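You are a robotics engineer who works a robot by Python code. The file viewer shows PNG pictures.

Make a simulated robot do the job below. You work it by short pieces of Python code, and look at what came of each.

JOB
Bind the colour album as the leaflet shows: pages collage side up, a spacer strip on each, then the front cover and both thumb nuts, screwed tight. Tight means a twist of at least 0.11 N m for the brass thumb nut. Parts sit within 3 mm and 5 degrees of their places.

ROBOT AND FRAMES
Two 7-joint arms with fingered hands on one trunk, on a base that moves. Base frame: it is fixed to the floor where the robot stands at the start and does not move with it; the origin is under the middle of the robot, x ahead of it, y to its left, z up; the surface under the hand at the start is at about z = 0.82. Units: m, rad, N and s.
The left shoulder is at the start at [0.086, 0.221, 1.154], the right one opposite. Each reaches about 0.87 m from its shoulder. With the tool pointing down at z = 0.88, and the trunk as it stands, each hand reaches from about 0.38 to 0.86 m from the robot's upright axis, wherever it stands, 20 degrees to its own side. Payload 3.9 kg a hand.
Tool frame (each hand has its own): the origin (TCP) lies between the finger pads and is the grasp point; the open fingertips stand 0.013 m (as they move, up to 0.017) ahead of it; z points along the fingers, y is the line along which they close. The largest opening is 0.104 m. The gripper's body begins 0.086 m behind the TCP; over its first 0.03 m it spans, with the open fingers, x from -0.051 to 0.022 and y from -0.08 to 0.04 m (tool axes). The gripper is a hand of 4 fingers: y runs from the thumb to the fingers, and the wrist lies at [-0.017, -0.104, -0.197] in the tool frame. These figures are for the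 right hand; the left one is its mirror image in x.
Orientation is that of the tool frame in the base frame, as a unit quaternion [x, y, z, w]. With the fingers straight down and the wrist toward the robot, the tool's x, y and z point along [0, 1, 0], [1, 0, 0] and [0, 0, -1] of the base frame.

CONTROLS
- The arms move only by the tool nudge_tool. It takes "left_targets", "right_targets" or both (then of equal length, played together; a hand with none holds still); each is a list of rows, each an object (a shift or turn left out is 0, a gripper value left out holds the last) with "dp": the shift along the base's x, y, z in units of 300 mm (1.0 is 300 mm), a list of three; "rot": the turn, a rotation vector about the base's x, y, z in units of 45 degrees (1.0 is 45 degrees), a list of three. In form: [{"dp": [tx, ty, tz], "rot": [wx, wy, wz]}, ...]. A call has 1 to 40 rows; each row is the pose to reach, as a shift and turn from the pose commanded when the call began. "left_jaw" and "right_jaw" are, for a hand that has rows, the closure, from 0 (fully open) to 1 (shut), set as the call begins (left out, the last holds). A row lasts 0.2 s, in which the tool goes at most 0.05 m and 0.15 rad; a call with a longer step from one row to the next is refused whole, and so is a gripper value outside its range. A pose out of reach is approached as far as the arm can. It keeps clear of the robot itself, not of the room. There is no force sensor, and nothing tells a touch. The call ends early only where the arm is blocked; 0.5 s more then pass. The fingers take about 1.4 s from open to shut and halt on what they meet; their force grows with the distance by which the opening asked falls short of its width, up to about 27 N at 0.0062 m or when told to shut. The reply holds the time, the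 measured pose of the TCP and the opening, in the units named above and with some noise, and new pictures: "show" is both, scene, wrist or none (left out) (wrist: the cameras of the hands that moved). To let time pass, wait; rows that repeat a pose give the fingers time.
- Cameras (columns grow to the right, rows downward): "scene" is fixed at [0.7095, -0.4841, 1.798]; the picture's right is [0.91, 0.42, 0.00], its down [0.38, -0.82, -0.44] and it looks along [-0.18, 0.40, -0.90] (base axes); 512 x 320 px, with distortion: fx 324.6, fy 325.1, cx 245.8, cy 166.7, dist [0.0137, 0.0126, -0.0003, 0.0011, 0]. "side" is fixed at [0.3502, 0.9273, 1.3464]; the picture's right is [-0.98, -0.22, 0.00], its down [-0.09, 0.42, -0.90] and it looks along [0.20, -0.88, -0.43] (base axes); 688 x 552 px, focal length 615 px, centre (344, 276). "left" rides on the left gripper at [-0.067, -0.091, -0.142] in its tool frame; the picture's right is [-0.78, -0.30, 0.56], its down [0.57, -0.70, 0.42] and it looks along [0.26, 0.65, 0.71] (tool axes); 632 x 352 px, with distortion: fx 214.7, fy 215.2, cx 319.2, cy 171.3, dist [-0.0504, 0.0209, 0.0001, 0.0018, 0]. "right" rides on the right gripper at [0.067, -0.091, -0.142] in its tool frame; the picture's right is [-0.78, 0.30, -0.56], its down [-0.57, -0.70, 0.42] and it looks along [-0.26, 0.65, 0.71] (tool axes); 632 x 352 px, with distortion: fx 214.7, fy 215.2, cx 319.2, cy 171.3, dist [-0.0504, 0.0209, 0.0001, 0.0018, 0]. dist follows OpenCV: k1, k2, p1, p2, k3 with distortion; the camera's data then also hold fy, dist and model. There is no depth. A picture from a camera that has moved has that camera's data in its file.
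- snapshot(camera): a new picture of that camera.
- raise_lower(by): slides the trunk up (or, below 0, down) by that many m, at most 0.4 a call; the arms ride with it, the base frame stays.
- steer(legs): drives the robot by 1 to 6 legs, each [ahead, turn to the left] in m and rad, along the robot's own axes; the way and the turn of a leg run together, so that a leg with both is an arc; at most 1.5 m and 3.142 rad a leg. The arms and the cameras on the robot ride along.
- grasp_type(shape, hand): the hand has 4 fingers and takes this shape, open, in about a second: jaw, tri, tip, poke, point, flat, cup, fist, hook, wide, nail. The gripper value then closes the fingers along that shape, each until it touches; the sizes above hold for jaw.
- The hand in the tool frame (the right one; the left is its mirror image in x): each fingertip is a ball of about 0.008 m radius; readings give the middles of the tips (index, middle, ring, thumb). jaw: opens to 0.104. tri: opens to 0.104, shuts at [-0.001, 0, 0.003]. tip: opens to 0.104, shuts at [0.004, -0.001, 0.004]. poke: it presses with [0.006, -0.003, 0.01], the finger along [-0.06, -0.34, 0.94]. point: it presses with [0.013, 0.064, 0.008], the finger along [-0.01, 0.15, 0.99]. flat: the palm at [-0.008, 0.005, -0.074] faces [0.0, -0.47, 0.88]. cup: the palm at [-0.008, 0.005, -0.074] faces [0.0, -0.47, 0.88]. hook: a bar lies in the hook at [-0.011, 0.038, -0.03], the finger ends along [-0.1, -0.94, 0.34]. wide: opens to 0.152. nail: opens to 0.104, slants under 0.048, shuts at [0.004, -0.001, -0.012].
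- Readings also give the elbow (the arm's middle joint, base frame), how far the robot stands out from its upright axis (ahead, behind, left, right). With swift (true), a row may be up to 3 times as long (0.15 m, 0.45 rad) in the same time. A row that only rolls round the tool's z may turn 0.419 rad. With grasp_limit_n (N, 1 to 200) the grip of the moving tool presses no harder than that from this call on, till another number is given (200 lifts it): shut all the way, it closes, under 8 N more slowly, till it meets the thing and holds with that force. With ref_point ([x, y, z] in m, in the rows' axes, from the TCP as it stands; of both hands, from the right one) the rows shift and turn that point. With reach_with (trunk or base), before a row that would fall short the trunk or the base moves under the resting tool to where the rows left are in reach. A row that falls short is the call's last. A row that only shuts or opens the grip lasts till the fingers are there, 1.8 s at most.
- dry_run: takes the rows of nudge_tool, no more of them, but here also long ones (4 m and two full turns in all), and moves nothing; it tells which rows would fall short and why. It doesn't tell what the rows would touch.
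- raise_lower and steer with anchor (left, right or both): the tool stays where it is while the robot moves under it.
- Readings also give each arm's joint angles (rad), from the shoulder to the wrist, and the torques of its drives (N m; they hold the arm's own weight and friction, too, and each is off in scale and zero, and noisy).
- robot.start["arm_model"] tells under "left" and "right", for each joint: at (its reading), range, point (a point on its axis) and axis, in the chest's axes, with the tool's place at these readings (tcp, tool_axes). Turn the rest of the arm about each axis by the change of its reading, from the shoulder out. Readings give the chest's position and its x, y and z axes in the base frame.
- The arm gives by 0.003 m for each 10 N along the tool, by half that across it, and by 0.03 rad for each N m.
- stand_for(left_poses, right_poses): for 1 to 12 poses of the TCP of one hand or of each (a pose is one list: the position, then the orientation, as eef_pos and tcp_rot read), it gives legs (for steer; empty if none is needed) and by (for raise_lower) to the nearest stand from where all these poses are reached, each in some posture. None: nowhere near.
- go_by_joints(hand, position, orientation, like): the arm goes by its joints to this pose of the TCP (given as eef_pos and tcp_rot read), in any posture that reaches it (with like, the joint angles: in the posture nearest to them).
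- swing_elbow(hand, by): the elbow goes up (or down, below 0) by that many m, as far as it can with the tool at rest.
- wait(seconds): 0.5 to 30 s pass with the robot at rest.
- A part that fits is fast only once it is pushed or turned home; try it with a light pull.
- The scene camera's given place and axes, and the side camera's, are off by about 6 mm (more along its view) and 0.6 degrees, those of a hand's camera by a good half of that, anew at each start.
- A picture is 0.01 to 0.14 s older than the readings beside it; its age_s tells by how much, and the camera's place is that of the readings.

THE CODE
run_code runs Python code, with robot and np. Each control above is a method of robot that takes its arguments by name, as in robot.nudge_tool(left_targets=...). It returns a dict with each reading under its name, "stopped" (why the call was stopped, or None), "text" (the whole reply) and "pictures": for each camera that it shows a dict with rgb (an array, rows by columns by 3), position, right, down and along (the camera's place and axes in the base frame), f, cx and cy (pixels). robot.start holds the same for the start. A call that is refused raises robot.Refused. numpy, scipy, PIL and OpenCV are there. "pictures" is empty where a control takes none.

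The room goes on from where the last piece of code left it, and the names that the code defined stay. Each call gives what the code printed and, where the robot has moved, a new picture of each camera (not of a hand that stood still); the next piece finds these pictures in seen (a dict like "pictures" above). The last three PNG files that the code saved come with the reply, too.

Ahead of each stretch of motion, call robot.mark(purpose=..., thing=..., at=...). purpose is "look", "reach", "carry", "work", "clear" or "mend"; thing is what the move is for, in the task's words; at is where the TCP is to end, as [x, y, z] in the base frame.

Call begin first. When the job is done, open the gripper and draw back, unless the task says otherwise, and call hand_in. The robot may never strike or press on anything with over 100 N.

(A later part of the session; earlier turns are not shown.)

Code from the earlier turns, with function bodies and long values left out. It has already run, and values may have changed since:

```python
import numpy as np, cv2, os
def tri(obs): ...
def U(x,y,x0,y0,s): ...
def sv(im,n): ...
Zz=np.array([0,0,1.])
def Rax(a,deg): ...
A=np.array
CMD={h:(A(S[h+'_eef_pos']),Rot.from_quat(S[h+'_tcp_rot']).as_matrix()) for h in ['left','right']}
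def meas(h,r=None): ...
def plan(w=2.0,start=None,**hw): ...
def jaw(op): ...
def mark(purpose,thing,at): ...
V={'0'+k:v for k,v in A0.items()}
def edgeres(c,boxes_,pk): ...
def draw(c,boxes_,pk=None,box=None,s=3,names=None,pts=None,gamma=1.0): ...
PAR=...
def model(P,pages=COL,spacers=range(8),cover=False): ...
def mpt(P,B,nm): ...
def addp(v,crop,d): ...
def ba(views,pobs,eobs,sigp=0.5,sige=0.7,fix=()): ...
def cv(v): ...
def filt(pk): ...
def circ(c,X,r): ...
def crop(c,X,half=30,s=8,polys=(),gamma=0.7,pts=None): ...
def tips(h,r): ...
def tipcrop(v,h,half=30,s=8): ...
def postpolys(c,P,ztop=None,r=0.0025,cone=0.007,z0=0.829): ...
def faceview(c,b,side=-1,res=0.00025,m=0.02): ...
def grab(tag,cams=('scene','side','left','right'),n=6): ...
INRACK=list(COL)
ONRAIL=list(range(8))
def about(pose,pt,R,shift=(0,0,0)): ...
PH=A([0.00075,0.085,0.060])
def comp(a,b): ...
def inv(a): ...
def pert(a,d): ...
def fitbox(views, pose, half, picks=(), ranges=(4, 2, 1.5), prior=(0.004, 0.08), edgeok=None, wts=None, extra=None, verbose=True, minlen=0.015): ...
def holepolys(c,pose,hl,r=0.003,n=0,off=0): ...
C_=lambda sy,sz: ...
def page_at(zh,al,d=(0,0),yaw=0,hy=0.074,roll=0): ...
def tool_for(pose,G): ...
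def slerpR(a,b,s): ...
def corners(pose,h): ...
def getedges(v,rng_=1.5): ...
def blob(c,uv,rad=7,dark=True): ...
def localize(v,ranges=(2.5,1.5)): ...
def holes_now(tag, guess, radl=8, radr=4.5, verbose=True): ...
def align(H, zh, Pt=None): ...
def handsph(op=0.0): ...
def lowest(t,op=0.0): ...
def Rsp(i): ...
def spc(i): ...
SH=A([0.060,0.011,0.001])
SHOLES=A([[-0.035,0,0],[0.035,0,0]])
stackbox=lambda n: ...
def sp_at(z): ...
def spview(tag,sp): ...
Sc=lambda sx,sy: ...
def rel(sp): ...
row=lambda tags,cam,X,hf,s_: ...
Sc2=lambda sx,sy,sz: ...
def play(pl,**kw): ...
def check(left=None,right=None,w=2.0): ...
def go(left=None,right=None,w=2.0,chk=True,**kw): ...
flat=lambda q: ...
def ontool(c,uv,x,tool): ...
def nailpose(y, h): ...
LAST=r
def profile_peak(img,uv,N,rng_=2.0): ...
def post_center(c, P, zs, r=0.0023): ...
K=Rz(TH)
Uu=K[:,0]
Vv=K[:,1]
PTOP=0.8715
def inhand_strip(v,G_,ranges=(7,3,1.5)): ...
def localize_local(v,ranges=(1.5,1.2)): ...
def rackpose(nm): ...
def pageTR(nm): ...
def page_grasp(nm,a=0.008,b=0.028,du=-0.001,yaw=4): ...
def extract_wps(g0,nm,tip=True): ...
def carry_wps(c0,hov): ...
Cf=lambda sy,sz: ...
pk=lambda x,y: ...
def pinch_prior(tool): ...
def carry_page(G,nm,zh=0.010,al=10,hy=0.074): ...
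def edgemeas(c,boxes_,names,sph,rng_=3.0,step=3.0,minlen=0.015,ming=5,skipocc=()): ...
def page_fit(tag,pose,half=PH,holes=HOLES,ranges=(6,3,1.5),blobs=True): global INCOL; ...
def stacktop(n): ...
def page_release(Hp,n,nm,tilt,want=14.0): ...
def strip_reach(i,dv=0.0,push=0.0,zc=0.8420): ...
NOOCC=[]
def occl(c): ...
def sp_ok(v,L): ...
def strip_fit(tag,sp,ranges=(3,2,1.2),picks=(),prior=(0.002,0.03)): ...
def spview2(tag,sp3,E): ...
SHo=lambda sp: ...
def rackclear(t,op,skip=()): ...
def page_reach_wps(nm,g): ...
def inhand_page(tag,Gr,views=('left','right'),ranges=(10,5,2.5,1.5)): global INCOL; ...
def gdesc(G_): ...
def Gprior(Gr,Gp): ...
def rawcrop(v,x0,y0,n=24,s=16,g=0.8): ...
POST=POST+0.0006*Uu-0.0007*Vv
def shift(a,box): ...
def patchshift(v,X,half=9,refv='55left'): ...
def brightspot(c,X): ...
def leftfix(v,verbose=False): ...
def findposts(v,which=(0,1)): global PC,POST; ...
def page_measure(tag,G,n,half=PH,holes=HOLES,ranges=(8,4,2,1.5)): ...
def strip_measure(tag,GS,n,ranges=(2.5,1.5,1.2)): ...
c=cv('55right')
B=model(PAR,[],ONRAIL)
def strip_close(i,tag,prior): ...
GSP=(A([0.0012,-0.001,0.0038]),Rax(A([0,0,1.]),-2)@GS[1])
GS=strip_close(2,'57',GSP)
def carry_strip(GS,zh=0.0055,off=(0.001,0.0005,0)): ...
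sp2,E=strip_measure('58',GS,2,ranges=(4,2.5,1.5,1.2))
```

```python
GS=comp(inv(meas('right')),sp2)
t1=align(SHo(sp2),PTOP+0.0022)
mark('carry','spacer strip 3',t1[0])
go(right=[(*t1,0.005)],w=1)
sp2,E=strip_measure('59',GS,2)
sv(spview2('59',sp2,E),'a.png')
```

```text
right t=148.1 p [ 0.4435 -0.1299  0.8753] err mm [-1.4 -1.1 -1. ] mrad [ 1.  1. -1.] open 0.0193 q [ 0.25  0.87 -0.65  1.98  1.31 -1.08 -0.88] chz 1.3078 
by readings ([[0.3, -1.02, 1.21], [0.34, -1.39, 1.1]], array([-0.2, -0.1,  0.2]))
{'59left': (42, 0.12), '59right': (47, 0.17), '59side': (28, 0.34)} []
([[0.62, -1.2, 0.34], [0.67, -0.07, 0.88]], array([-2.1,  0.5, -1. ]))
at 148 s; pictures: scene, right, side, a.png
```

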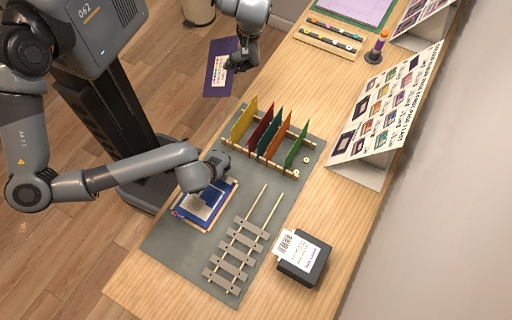

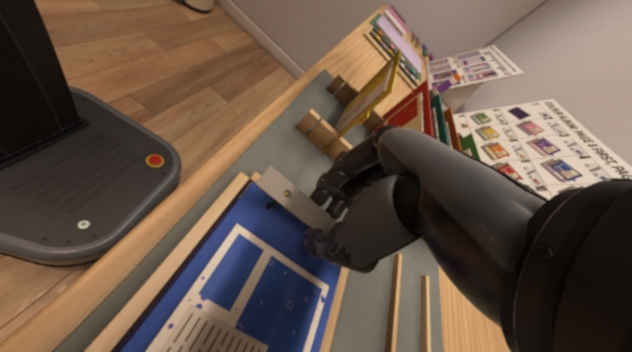

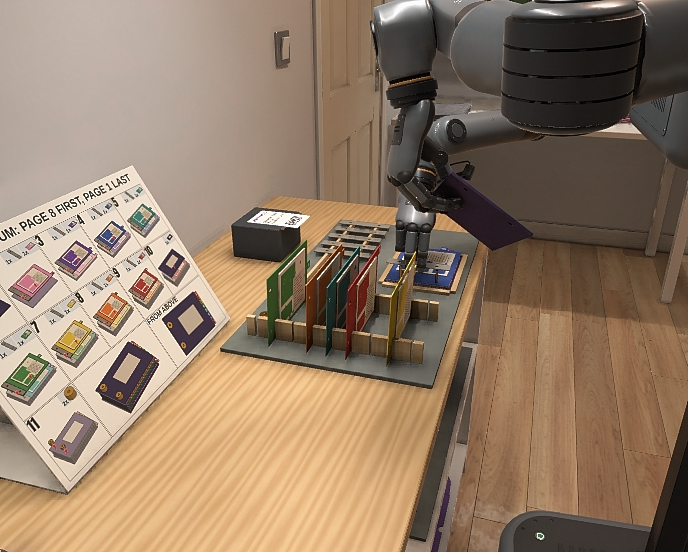

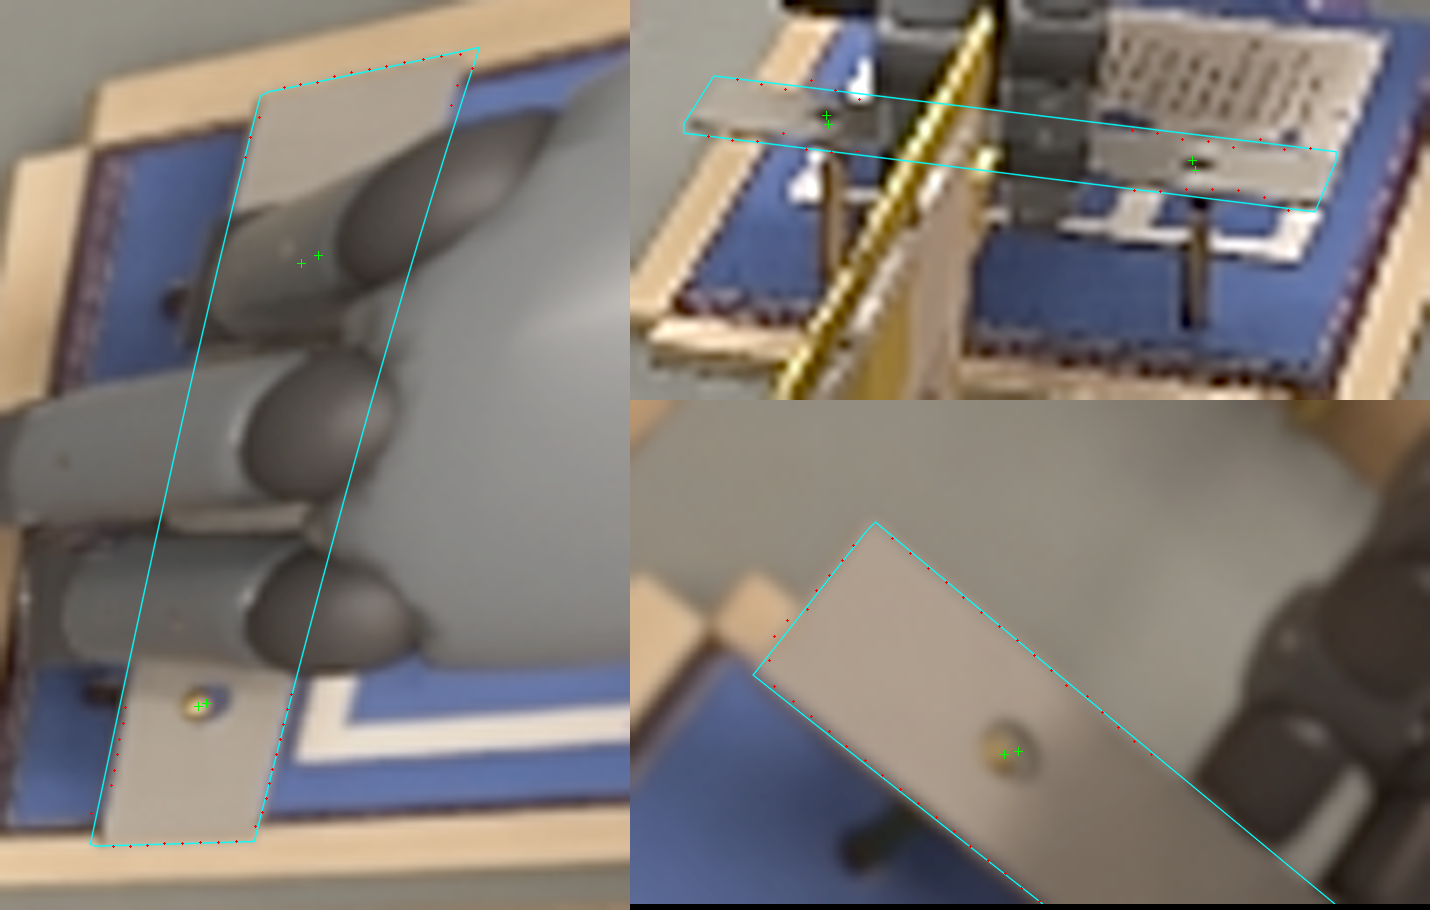

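```python
SHT=A([0.06,0.011,0.00005])
def strip_fit(tag,sp,ranges=(3,2,1.2),picks=(),prior=(0.002,0.03)):
    NOOCC[:]=['left']; top=(sp[0]+0.001*sp[1][:,2],sp[1])
    try: t3,E=fitbox([tag+'left',tag+'right',tag+'side'],top,SHT,picks,ranges=ranges,prior=prior,edgeok=sp_ok)
    finally: NOOCC[:]=[]
    sp3=(t3[0]-0.001*t3[1][:,2],t3[1]); print(rel(sp3)); return sp3,E
def spview2(tag,sp3,E):
    H=sp3[0]+(SHOLES+[0,0,0.001])@sp3[1].T; B={'obj':(sp3[0]+0.001*sp3[1][:,2],sp3[1],SHT)}
    im1=draw(cv(tag+'left'),B,E[tag+'left'],box=(515,10,605,140),s=7,pts=np.r_[POST,H],gamma=0.7)
    im2=draw(cv(tag+'side'),B,E[tag+'side'],box=(380,250,460,290),s=10,pts=np.r_[POST,H],gamma=0.7)
    im3=draw(cv(tag+'right'),B,E[tag+'right'],box=(240,150,340,213),s=8,pts=np.r_[POST,H],gamma=0.7)
    r=np.zeros((910,800,3),np.uint8); r[:400]=im2; r[400:904]=im3
    return np.hstack([im1,r])
s58,E=strip_fit('58',comp(V['58right']['tool'],GS))
sp2,E=strip_fit('59',comp(meas('right'),GS))
sp2,E=strip_fit('59',sp2)
sv(spview2('59',sp2,E),'a.png')
```

```text
{'58left': (44, 0.13), '58right': (47, 0.06), '58side': (29, 0.11)} []
([[-0.55, -0.19, 3.8], [-0.42, -0.26, 7.38]], array([ 0.6,  2.9, -0. ]))
{'59left': (42, 0.11), '59right': (47, 0.15), '59side': (28, 0.38)} []
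([[0.57, -1.27, -0.34], [0.62, -0.4, 0.4]], array([ 0.8,  0.6, -0.8]))
{'59left': (42, 0.13), '59right': (47, 0.14), '59side': (28, 0.42)} []
([[0.6, -1.31, -0.6], [0.65, -0.4, 0.38]], array([ 1. ,  0.8, -0.8]))
at 148 s; pictures: a.png
```

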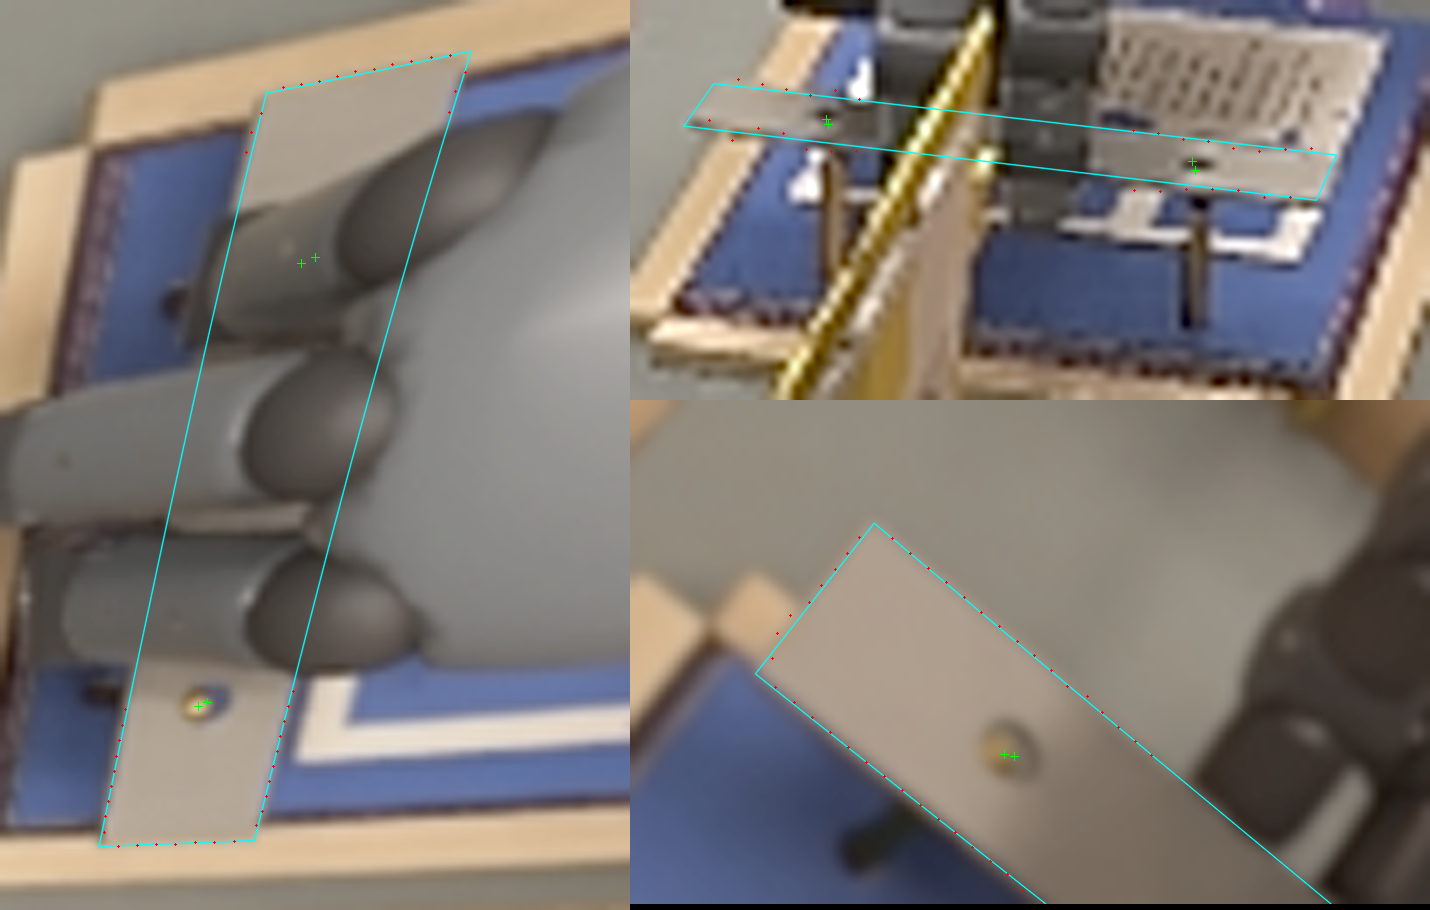

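```python
GS=comp(inv(meas('right')),sp2); H=SHo(sp2)
t1=align(H,H[:,2].mean())
mark('carry','spacer strip 3',t1[0]-0.003*Zz)
go(right=[(*t1,0.002),(t1[0]-0.003*Zz,t1[1],0.002)],w=1)
sp2,E=strip_measure('60',GS,2)
sv(spview2('60',sp2,E),'a.png')
```

```text
right t=149.4 p [ 0.4421 -0.1281  0.8726] err mm [-2.1 -0.2 -0.7] mrad [-2.  3. -6.] open 0.0192 q [ 0.24  0.87 -0.66  1.98  1.29 -1.06 -0.89] chz 1.3078 
by readings ([[-0.9, 0.62, -2.85], [-0.86, 0.99, -2.75]], array([ 0.8,  0.1, -0.4]))
{'60left': (42, 0.12), '60right': (46, 0.13), '60side': (27, 0.18)} []
([[-0.96, -0.27, -1.13], [-0.87, 0.64, -3.73]], array([ 0.9, -2.1, -0.8]))
at 149 s; pictures: scene, right, side, a.png
```

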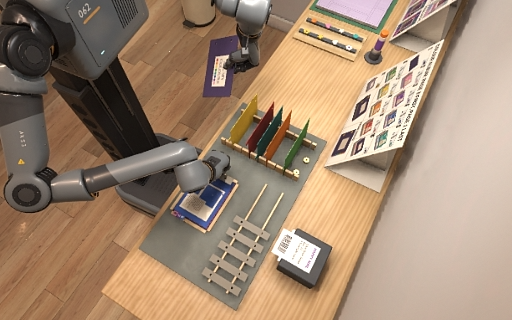

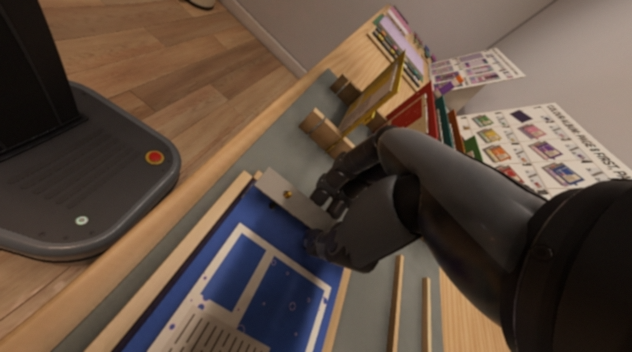

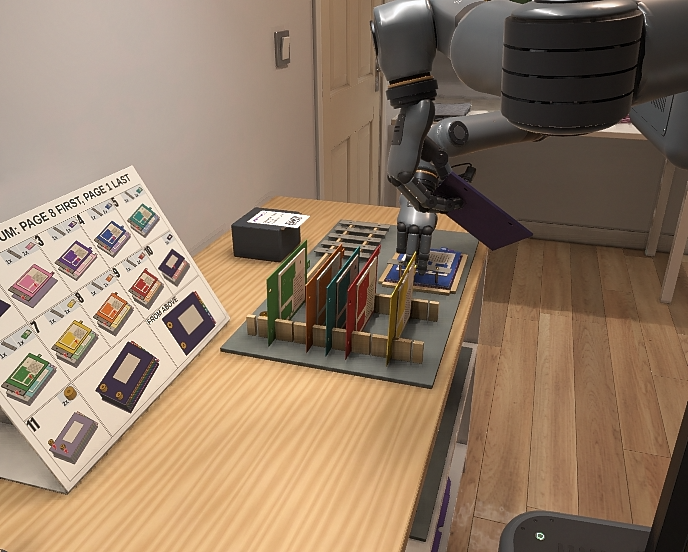

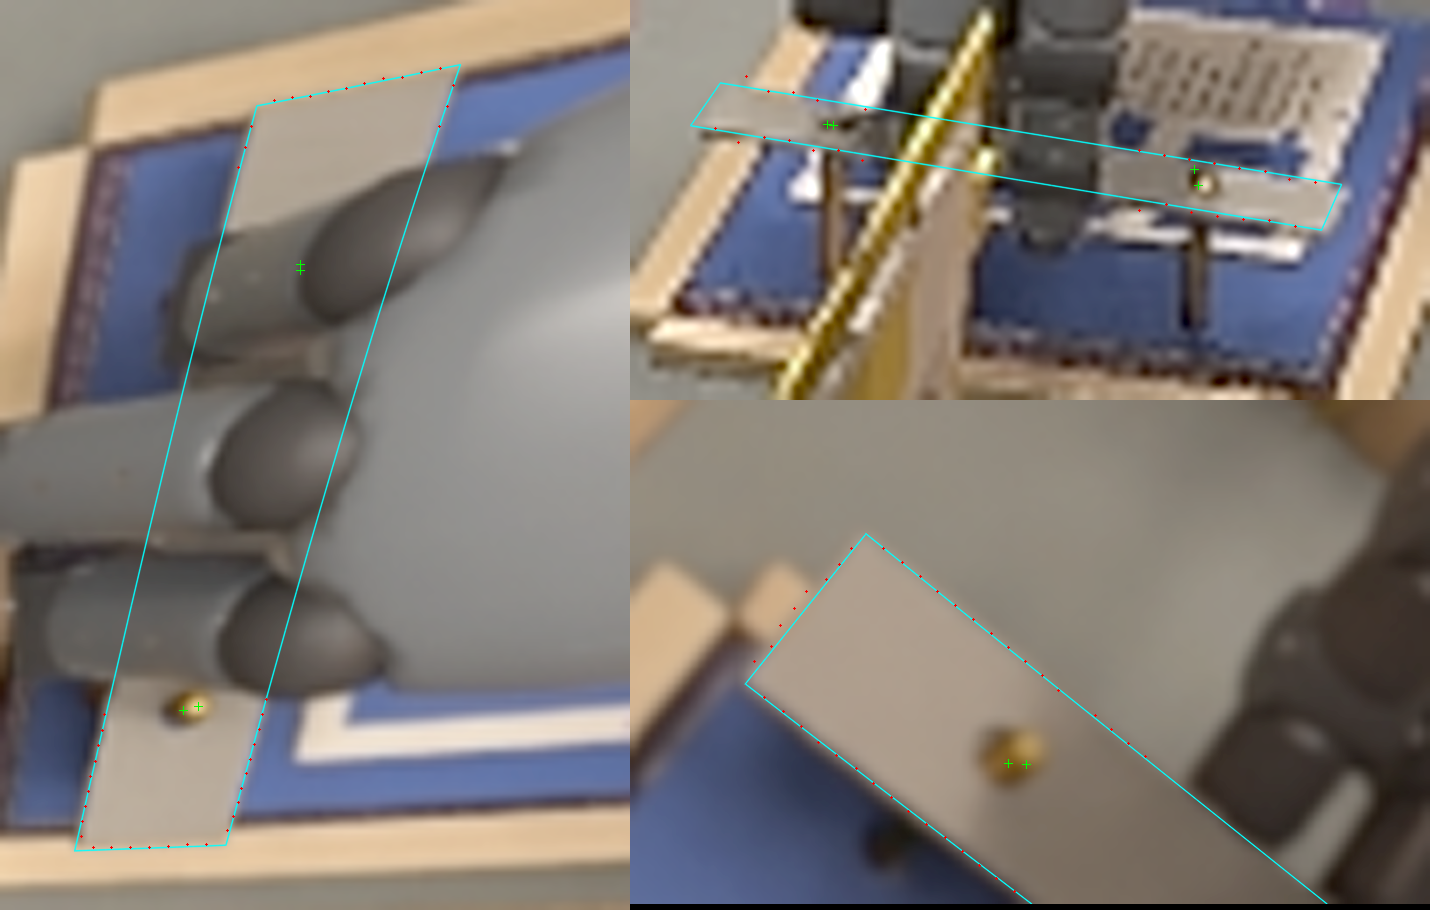

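```python
GS=comp(inv(meas('right')),sp2); c0=CMD['right']
t1=(c0[0]+0.0009*Uu-0.001*Zz,c0[1])
mark('carry','spacer strip 3',t1[0])
go(right=[(*t1,0.002)],w=1)
sp2,E=strip_measure('61',GS,2)
sv(spview2('61',sp2,E),'a.png')
```

```text
right t=150.1 p [ 0.4439 -0.1286  0.871 ] err mm [-1.2 -0.6 -1.3] mrad [-4.  5. -4.] open 0.0192 q [ 0.24  0.87 -0.66  1.97  1.3  -1.06 -0.89] chz 1.3078 
by readings ([[0.87, -0.54, -2.79], [0.96, 0.23, -5.26]], array([ 0.7, -2. , -0.7]))
{'61left': (42, 0.17), '61right': (46, 0.13), '61side': (28, 0.21)} []
([[0.65, -1.03, -2.88], [0.77, -0.22, -6.18]], array([ 1.4, -2.7, -0.7]))
at 150 s; pictures: scene, side, a.png
```

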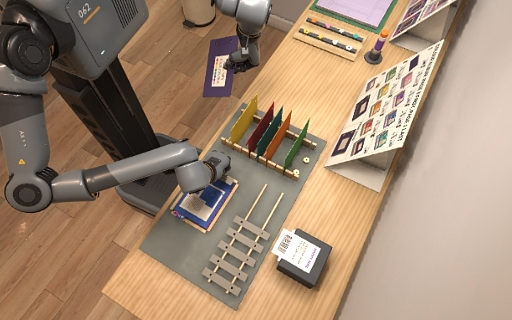

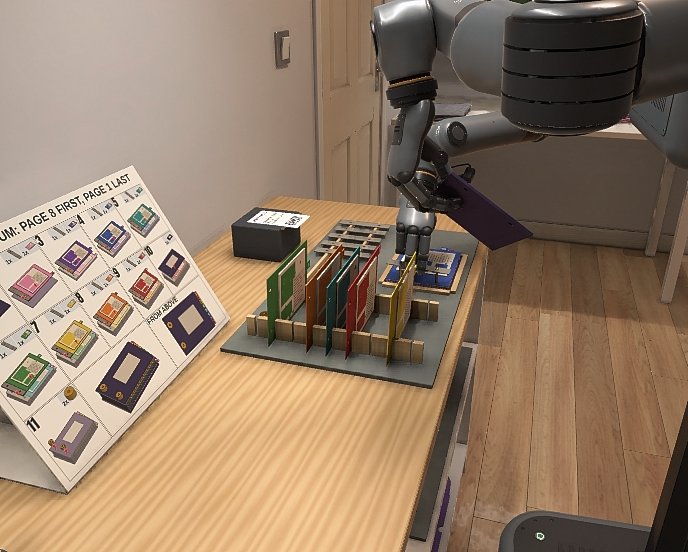

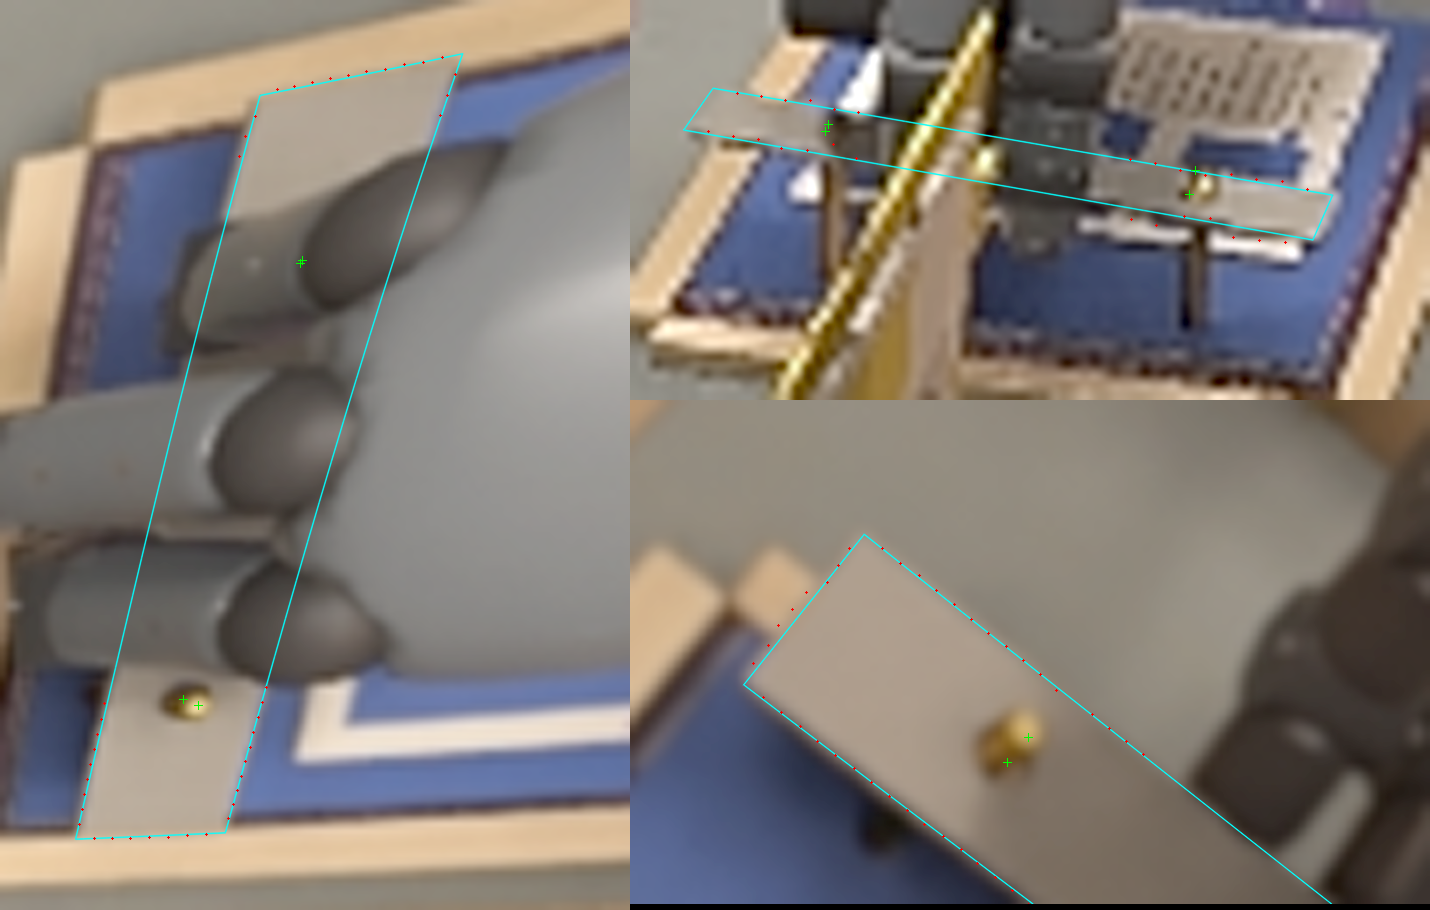

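```python
def strip_release(tag):
    mark('clear','spacer strip',CMD['right'][0])
    play({'right':[CMD['right']]*3},rjaw=jaw(0.036),grasp_limit_n=22)
    grab(tag,('left','right','side'),3); leftfix(tag+'left')
    return np.hstack([crop(cv(tag+'left'),POST.mean(0),70,5,pts=POST),crop(cv(tag+'right'),POST.mean(0),70,5,pts=POST)])
sv(strip_release('62'),'a.png')
nm='teal'
for b in (0.036,0.040,0.044,0.048):
  for yaw in (2,4,6):
    g=page_grasp(nm,0.008,b,du=-0.002,yaw=yaw); Rw=page_reach_wps(nm,g); pl=plan(right=Rw)
    ex=plan(right=extract_wps(g,nm,True),start={'right':g,'left':CMD['left']})
    print(b,yaw,min([rackclear(t,0.008,skip=(nm,)) for t in pl['right'][-6:]],key=lambda x:x[1]),[rackclear(t,0,skip=(nm,))[1] for t in ex['right']])
sv(draw(cv('62left'),{k:(*rackpose(k),PH) for k in INRACK},None,box=(280,0,500,130),s=5,gamma=0.7),'b.png')
```

```text
right t=151.9 p [ 0.4439 -0.1288  0.8709] err mm [-1.2 -0.8 -1.4] mrad [-4.  5. -4.] open 0.0346 q [ 0.24  0.87 -0.66  1.97  1.3  -1.06 -0.89] chz 1.3078 
0.036 2 ('red', np.float64(-3.8)) [np.float64(-2.0), np.float64(-1.6), np.float64(-1.3), np.float64(-0.7), np.float64(-0.5), np.float64(-1.6), np.float64(-1.1), np.float64(7.5), np.float64(17.3), np.float64(24.0), np.float64(27.2)]
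0.036 4 ('red', np.float64(-4.9)) [np.float64(-2.9), np.float64(-1.3), np.float64(-1.6), np.float64(-1.4), np.float64(-1.4), np.float64(-2.6), np.float64(-2.1), np.float64(7.2), np.float64(17.4), np.float64(23.9), np.float64(27.1)]
0.036 6 ('red', np.float64(-5.9)) [np.float64(-4.0), np.float64(-1.5), np.float64(-1.9), np.float64(-1.9), np.float64(-2.3), np.float64(-3.6), np.float64(-3.1), np.float64(6.7), np.float64(17.5), np.float64(23.9), np.float64(27.1)]
0.04 2 ('orange', np.float64(-6.4)) [np.float64(-3.8), np.float64(-3.3), np.float64(-0.9), np.float64(2.3), np.float64(1.9), np.float64(-2.0), np.float64(-1.8), np.float64(5.0), np.float64(15.4), np.float64(21.5), np.float64(24.6)]
0.04 4 ('orange', np.float64(-5.7)) [np.float64(-3.0), np.float64(-2.3), np.float64(0.2), np.float64(2.0), np.float64(1.2), np.float64(-3.0), np.float64(-2.8), np.float64(4.2), np.float64(15.5), np.float64(21.4), np.float64(24.5)]
0.04 6 ('red', np.float64(-5.9)) [np.float64(-4.0), np.float64(-1.7), np.float64(1.4), np.float64(1.6), np.float64(0.5), np.float64(-4.0), np.float64(-3.9), np.float64(3.5), np.float64(15.6), np.float64(21.4), np.float64(24.5)]
0.044 2 ('orange', np.float64(-6.6)) [np.float64(-3.8), np.float64(-3.5), np.float64(-1.4), np.float64(1.7), np.float64(4.6), np.float64(-0.7), np.float64(-2.6), np.float64(2.7), np.float64(14.0), np.float64(19.3), np.float64(22.3)]
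0.044 4 ('orange', np.float64(-5.8)) [np.float64(-3.1), np.float64(-2.5), np.float64(-0.2), np.float64(2.9), np.float64(4.4), np.float64(-1.6), np.float64(-3.6), np.float64(1.8), np.float64(14.1), np.float64(19.3), np.float64(22.3)]
0.044 6 ('red', np.float64(-5.9)) [np.float64(-4.1), np.float64(-1.9), np.float64(1.0), np.float64(4.0), np.float64(3.8), np.float64(-2.5), np.float64(-4.6), np.float64(0.9), np.float64(14.2), np.float64(19.3), np.float64(22.2)]
0.048 2 ('orange', np.float64(-6.6)) [np.float64(-3.8), np.float64(-3.6), np.float64(-1.7), np.float64(1.1), np.float64(3.8), np.float64(1.7), np.float64(-3.3), np.float64(1.3), np.float64(12.4), np.float64(17.6), np.float64(20.4)]
0.048 4 ('orange', np.float64(-5.8)) [np.float64(-3.1), np.float64(-2.6), np.float64(-0.5), np.float64(2.3), np.float64(4.9), np.float64(1.0), np.float64(-4.3), np.float64(0.2), np.float64(13.1), np.float64(17.6), np.float64(20.4)]
0.048 6 ('red', np.float64(-5.9)) [np.float64(-4.1), np.float64(-2.1), np.float64(0.7), np.float64(3.5), np.float64(5.9), np.float64(0.3), np.float64(-5.2), np.float64(-0.8), np.float64(13.2), np.float64(17.5), np.float64(20.3)]
at 152 s; pictures: scene, right, side, a.png, b.png
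```

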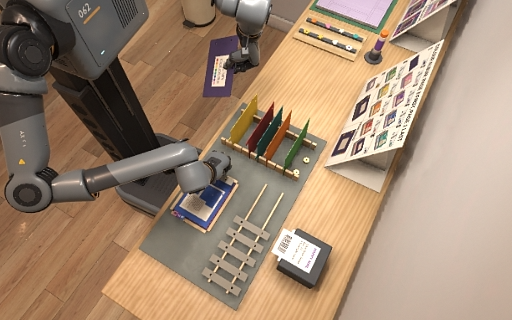

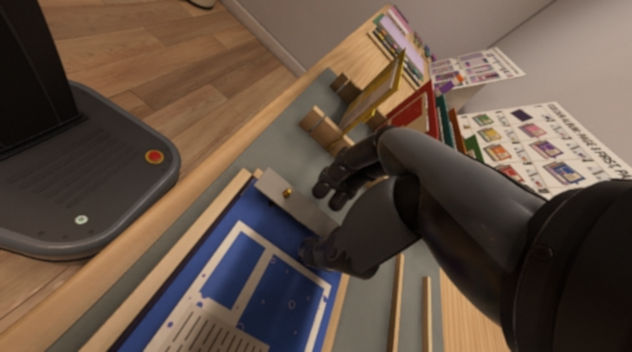

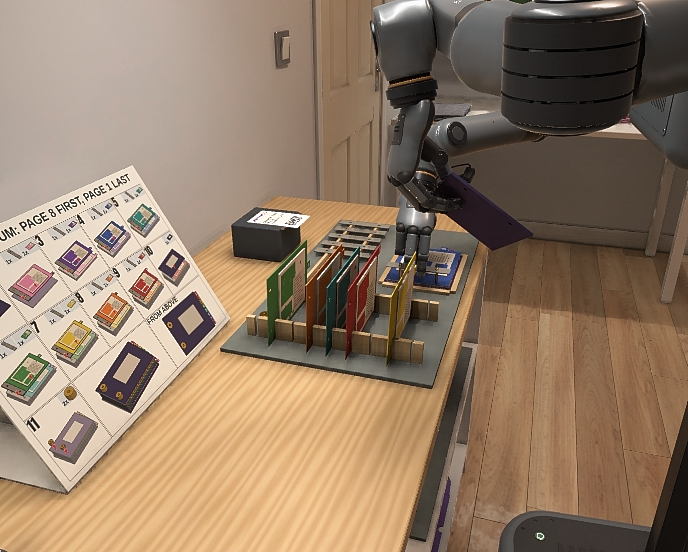

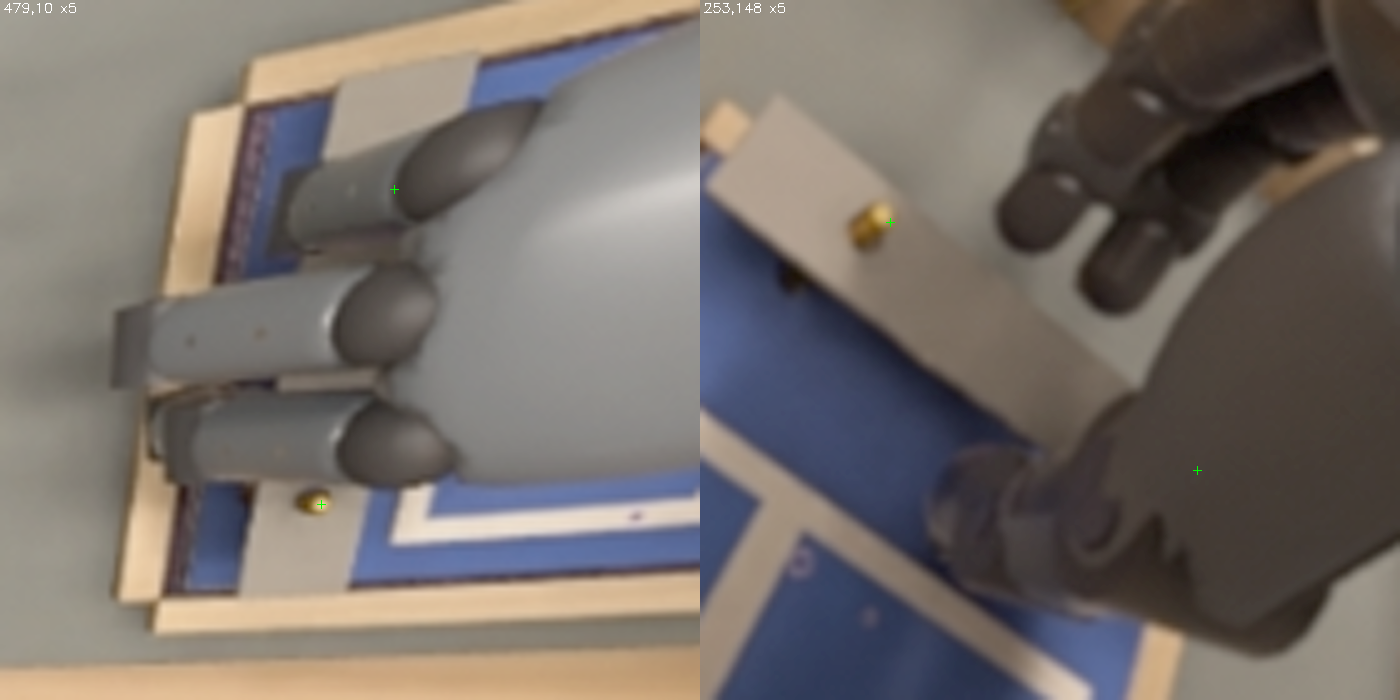

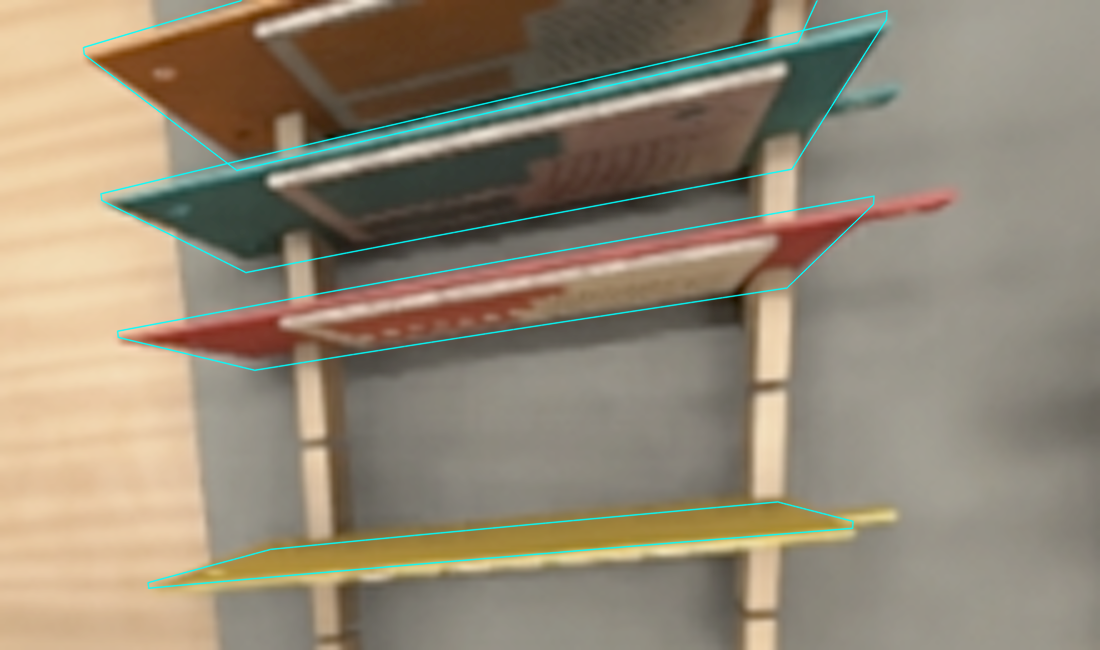

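```python
for c in ('right','side'): V['62'+c]['occ']={'stack':stackbox(2),'obj':(*sp2,SH+0.003)}
localize('62right'); localize_local('62side')
sp4,E=strip_fit('62',sp2,ranges=(4,3,2,1.2),prior=(0.004,0.1))
sv(spview2('62',sp4,E),'a.png')
print(((tips('right',LAST)-sp4[0])@K*1e3).round(1))
```

```text
{'62left': (42, 0.18), '62right': (64, 0.1), '62side': (28, 0.33)} []
([[0.94, -0.48, -7.26], [0.98, -0.72, -7.13]], array([1. , 0.1, 0.1]))
[[-11.   27.1   2.8]
 [  8.5  27.    3.5]
 [ 27.5  -5.   61.8]
 [  0.1 -24.9   3.1]]
at 152 s; pictures: a.png
```

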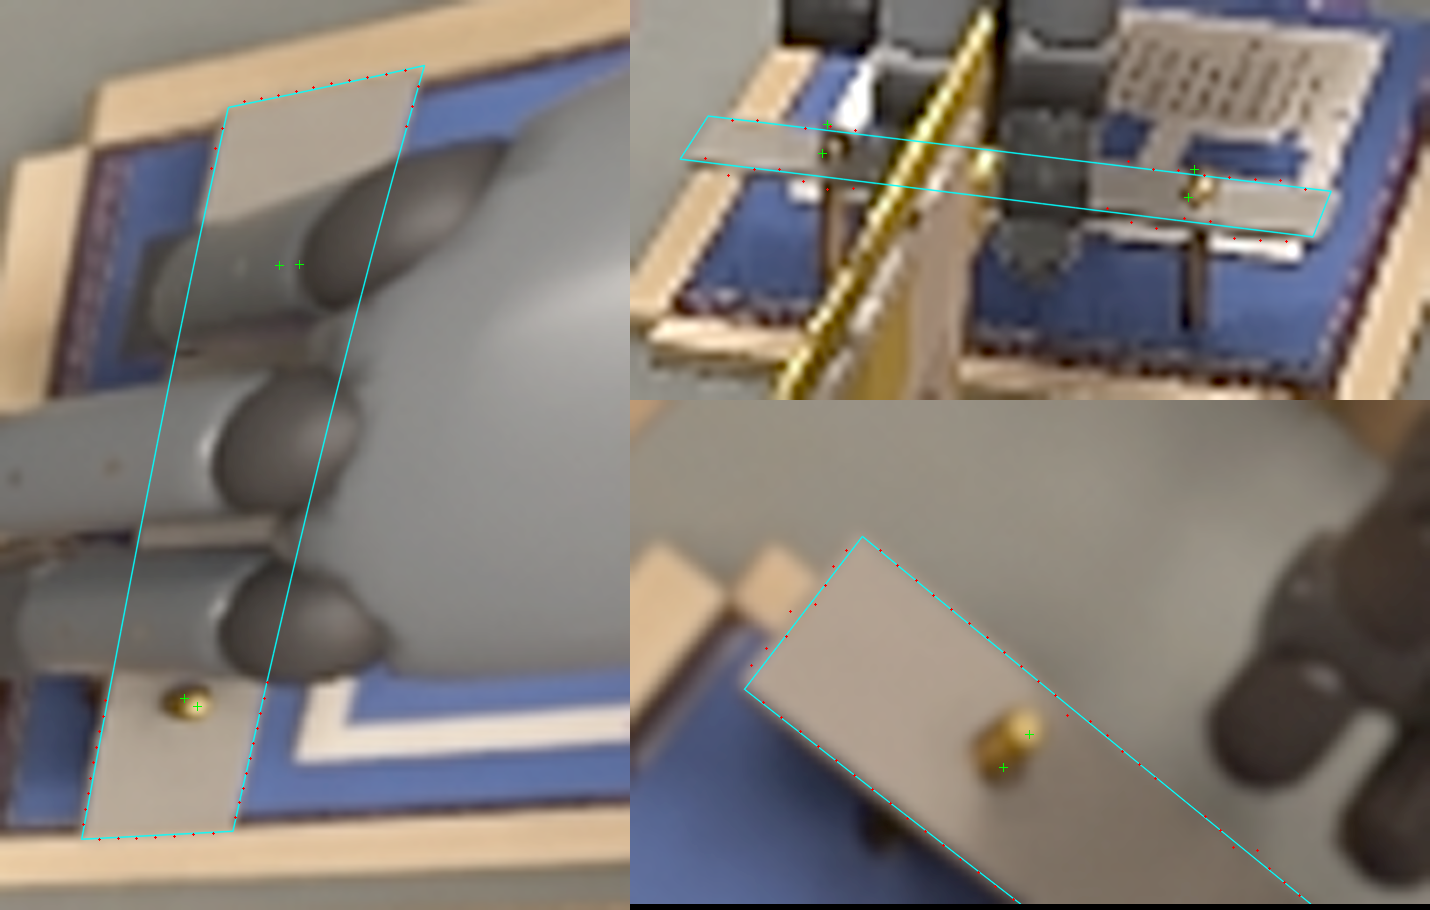

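```python
c0=CMD['right']
w1=(c0[0]+0.0035*Vv,c0[1],0.004); w2=(c0[0]+0.008*Vv-0.0045*Uu,c0[1],0.0015)
mark('mend','spacer strip 3',w2[0])
go(right=[w1,w2],w=1)
grab('63',('left','right','side'),3); leftfix('63left')
sv(np.hstack([crop(cv('63left'),POST.mean(0),70,5,pts=POST),crop(cv('63right'),POST.mean(0),70,5,pts=POST)]),'a.png')
```

```text
right t=153.6 p [ 0.4417 -0.1192  0.87  ] err mm [ 0.3  0.4 -2.3] mrad [-4.  5. -4.] open 0.0346 q [ 0.24  0.86 -0.68  1.98  1.27 -1.06 -0.87] chz 1.3078
at 154 s; pictures: scene, right, side, a.png
```

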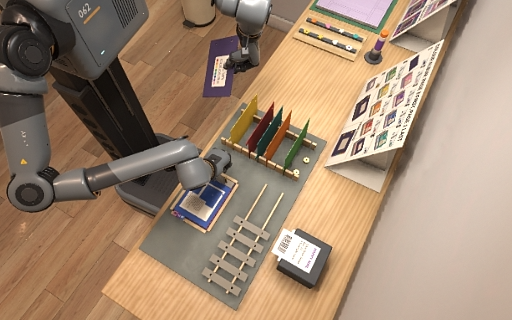

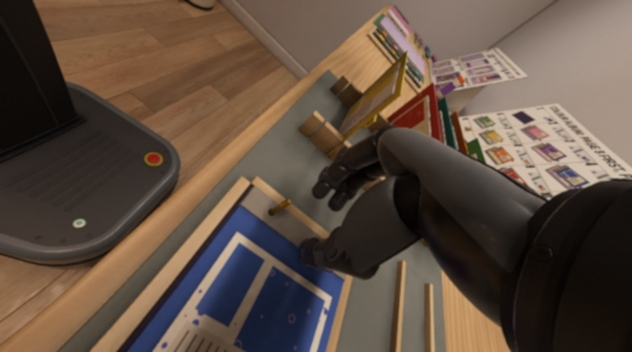

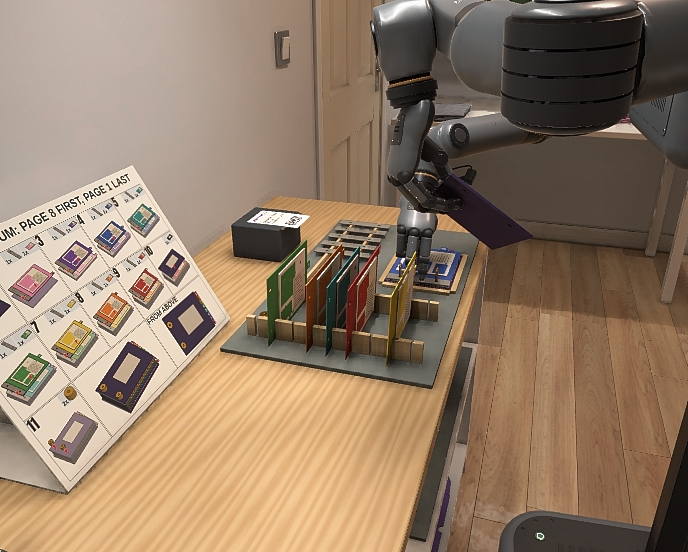

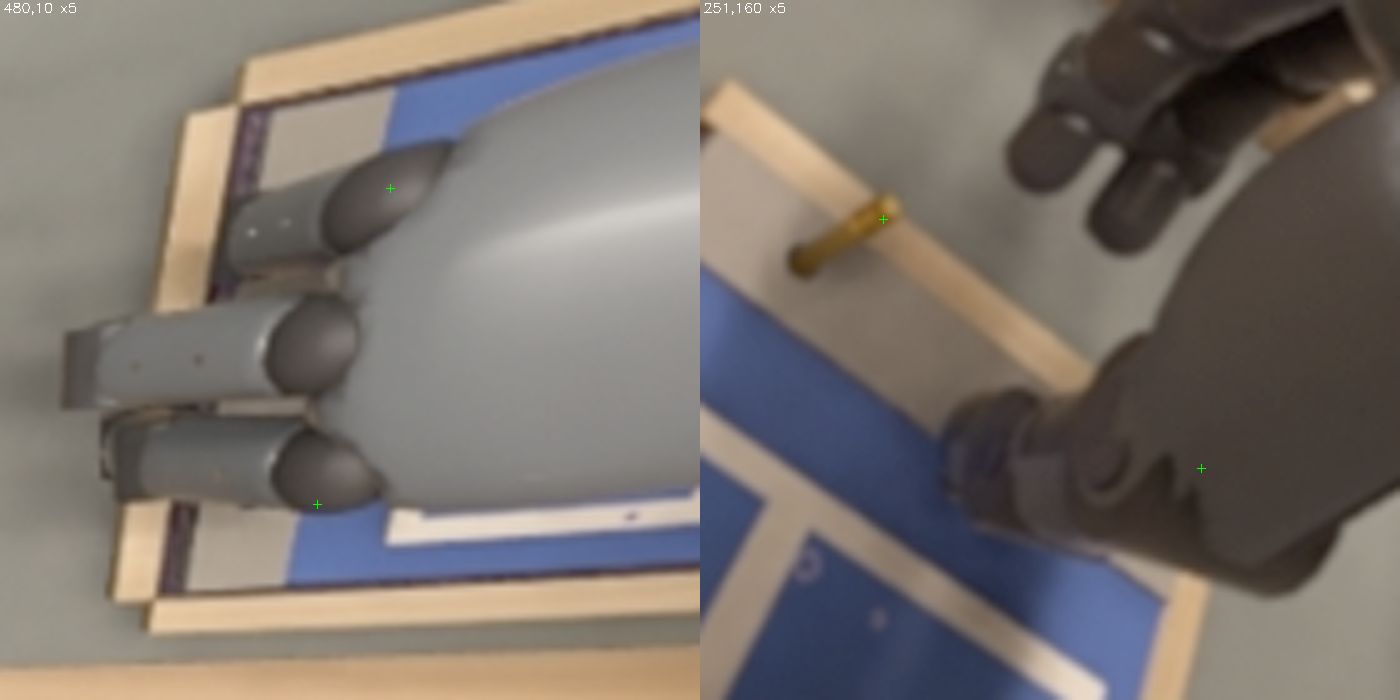

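```python
leftfix('47left'); cl,cr=cv('47left'),cv('47right'); tl=V['47right']['tool']
for n_,ul,ur in [('thumb dist',U(322,497,398,82,7),U(300,512,255,130,5)),('thumb mid',U(505,610,398,82,7),U(395,540,255,130,5)),('idx dist',U(303,250,398,82,7),U(325,275,255,130,5)),('idx knuckle',U(465,200,398,82,7),U(415,180,255,130,5))]:
    X,e=tri([(cl,ul),(cr,ur)]); print(n_,((X-tl[0])@tl[1]*1e3).round(1),e)
sv(np.hstack([draw(cl,{},None,box=(410,75,520,190),s=7,gamma=0.7),draw(cr,{},None,box=(295,140,410,255),s=7,gamma=0.6)]),'a.png')
```

```text
47left jig shifts [[0.12999999523162842, -0.33000001311302185], [0.09000000357627869, -0.15000000596046448], None, [-0.27000001072883606, 1.090000033378601]]
thumb dist [  8.1 -22.3 -14.2] [array([-0.4,  0.3]), array([ 0.6, -0.3])]
thumb mid [ 10.6 -34.8 -45.3] [array([-1.1,  0.6]), array([ 1.9, -1.1])]
idx dist [15.7 20.  -9. ] [array([-0.2,  0.2]), array([ 0.3, -0.2])]
idx knuckle [ 16.4  28.5 -31.8] [array([-0.9,  0.5]), array([ 1. , -0.6])]
at 154 s; pictures: a.png
```

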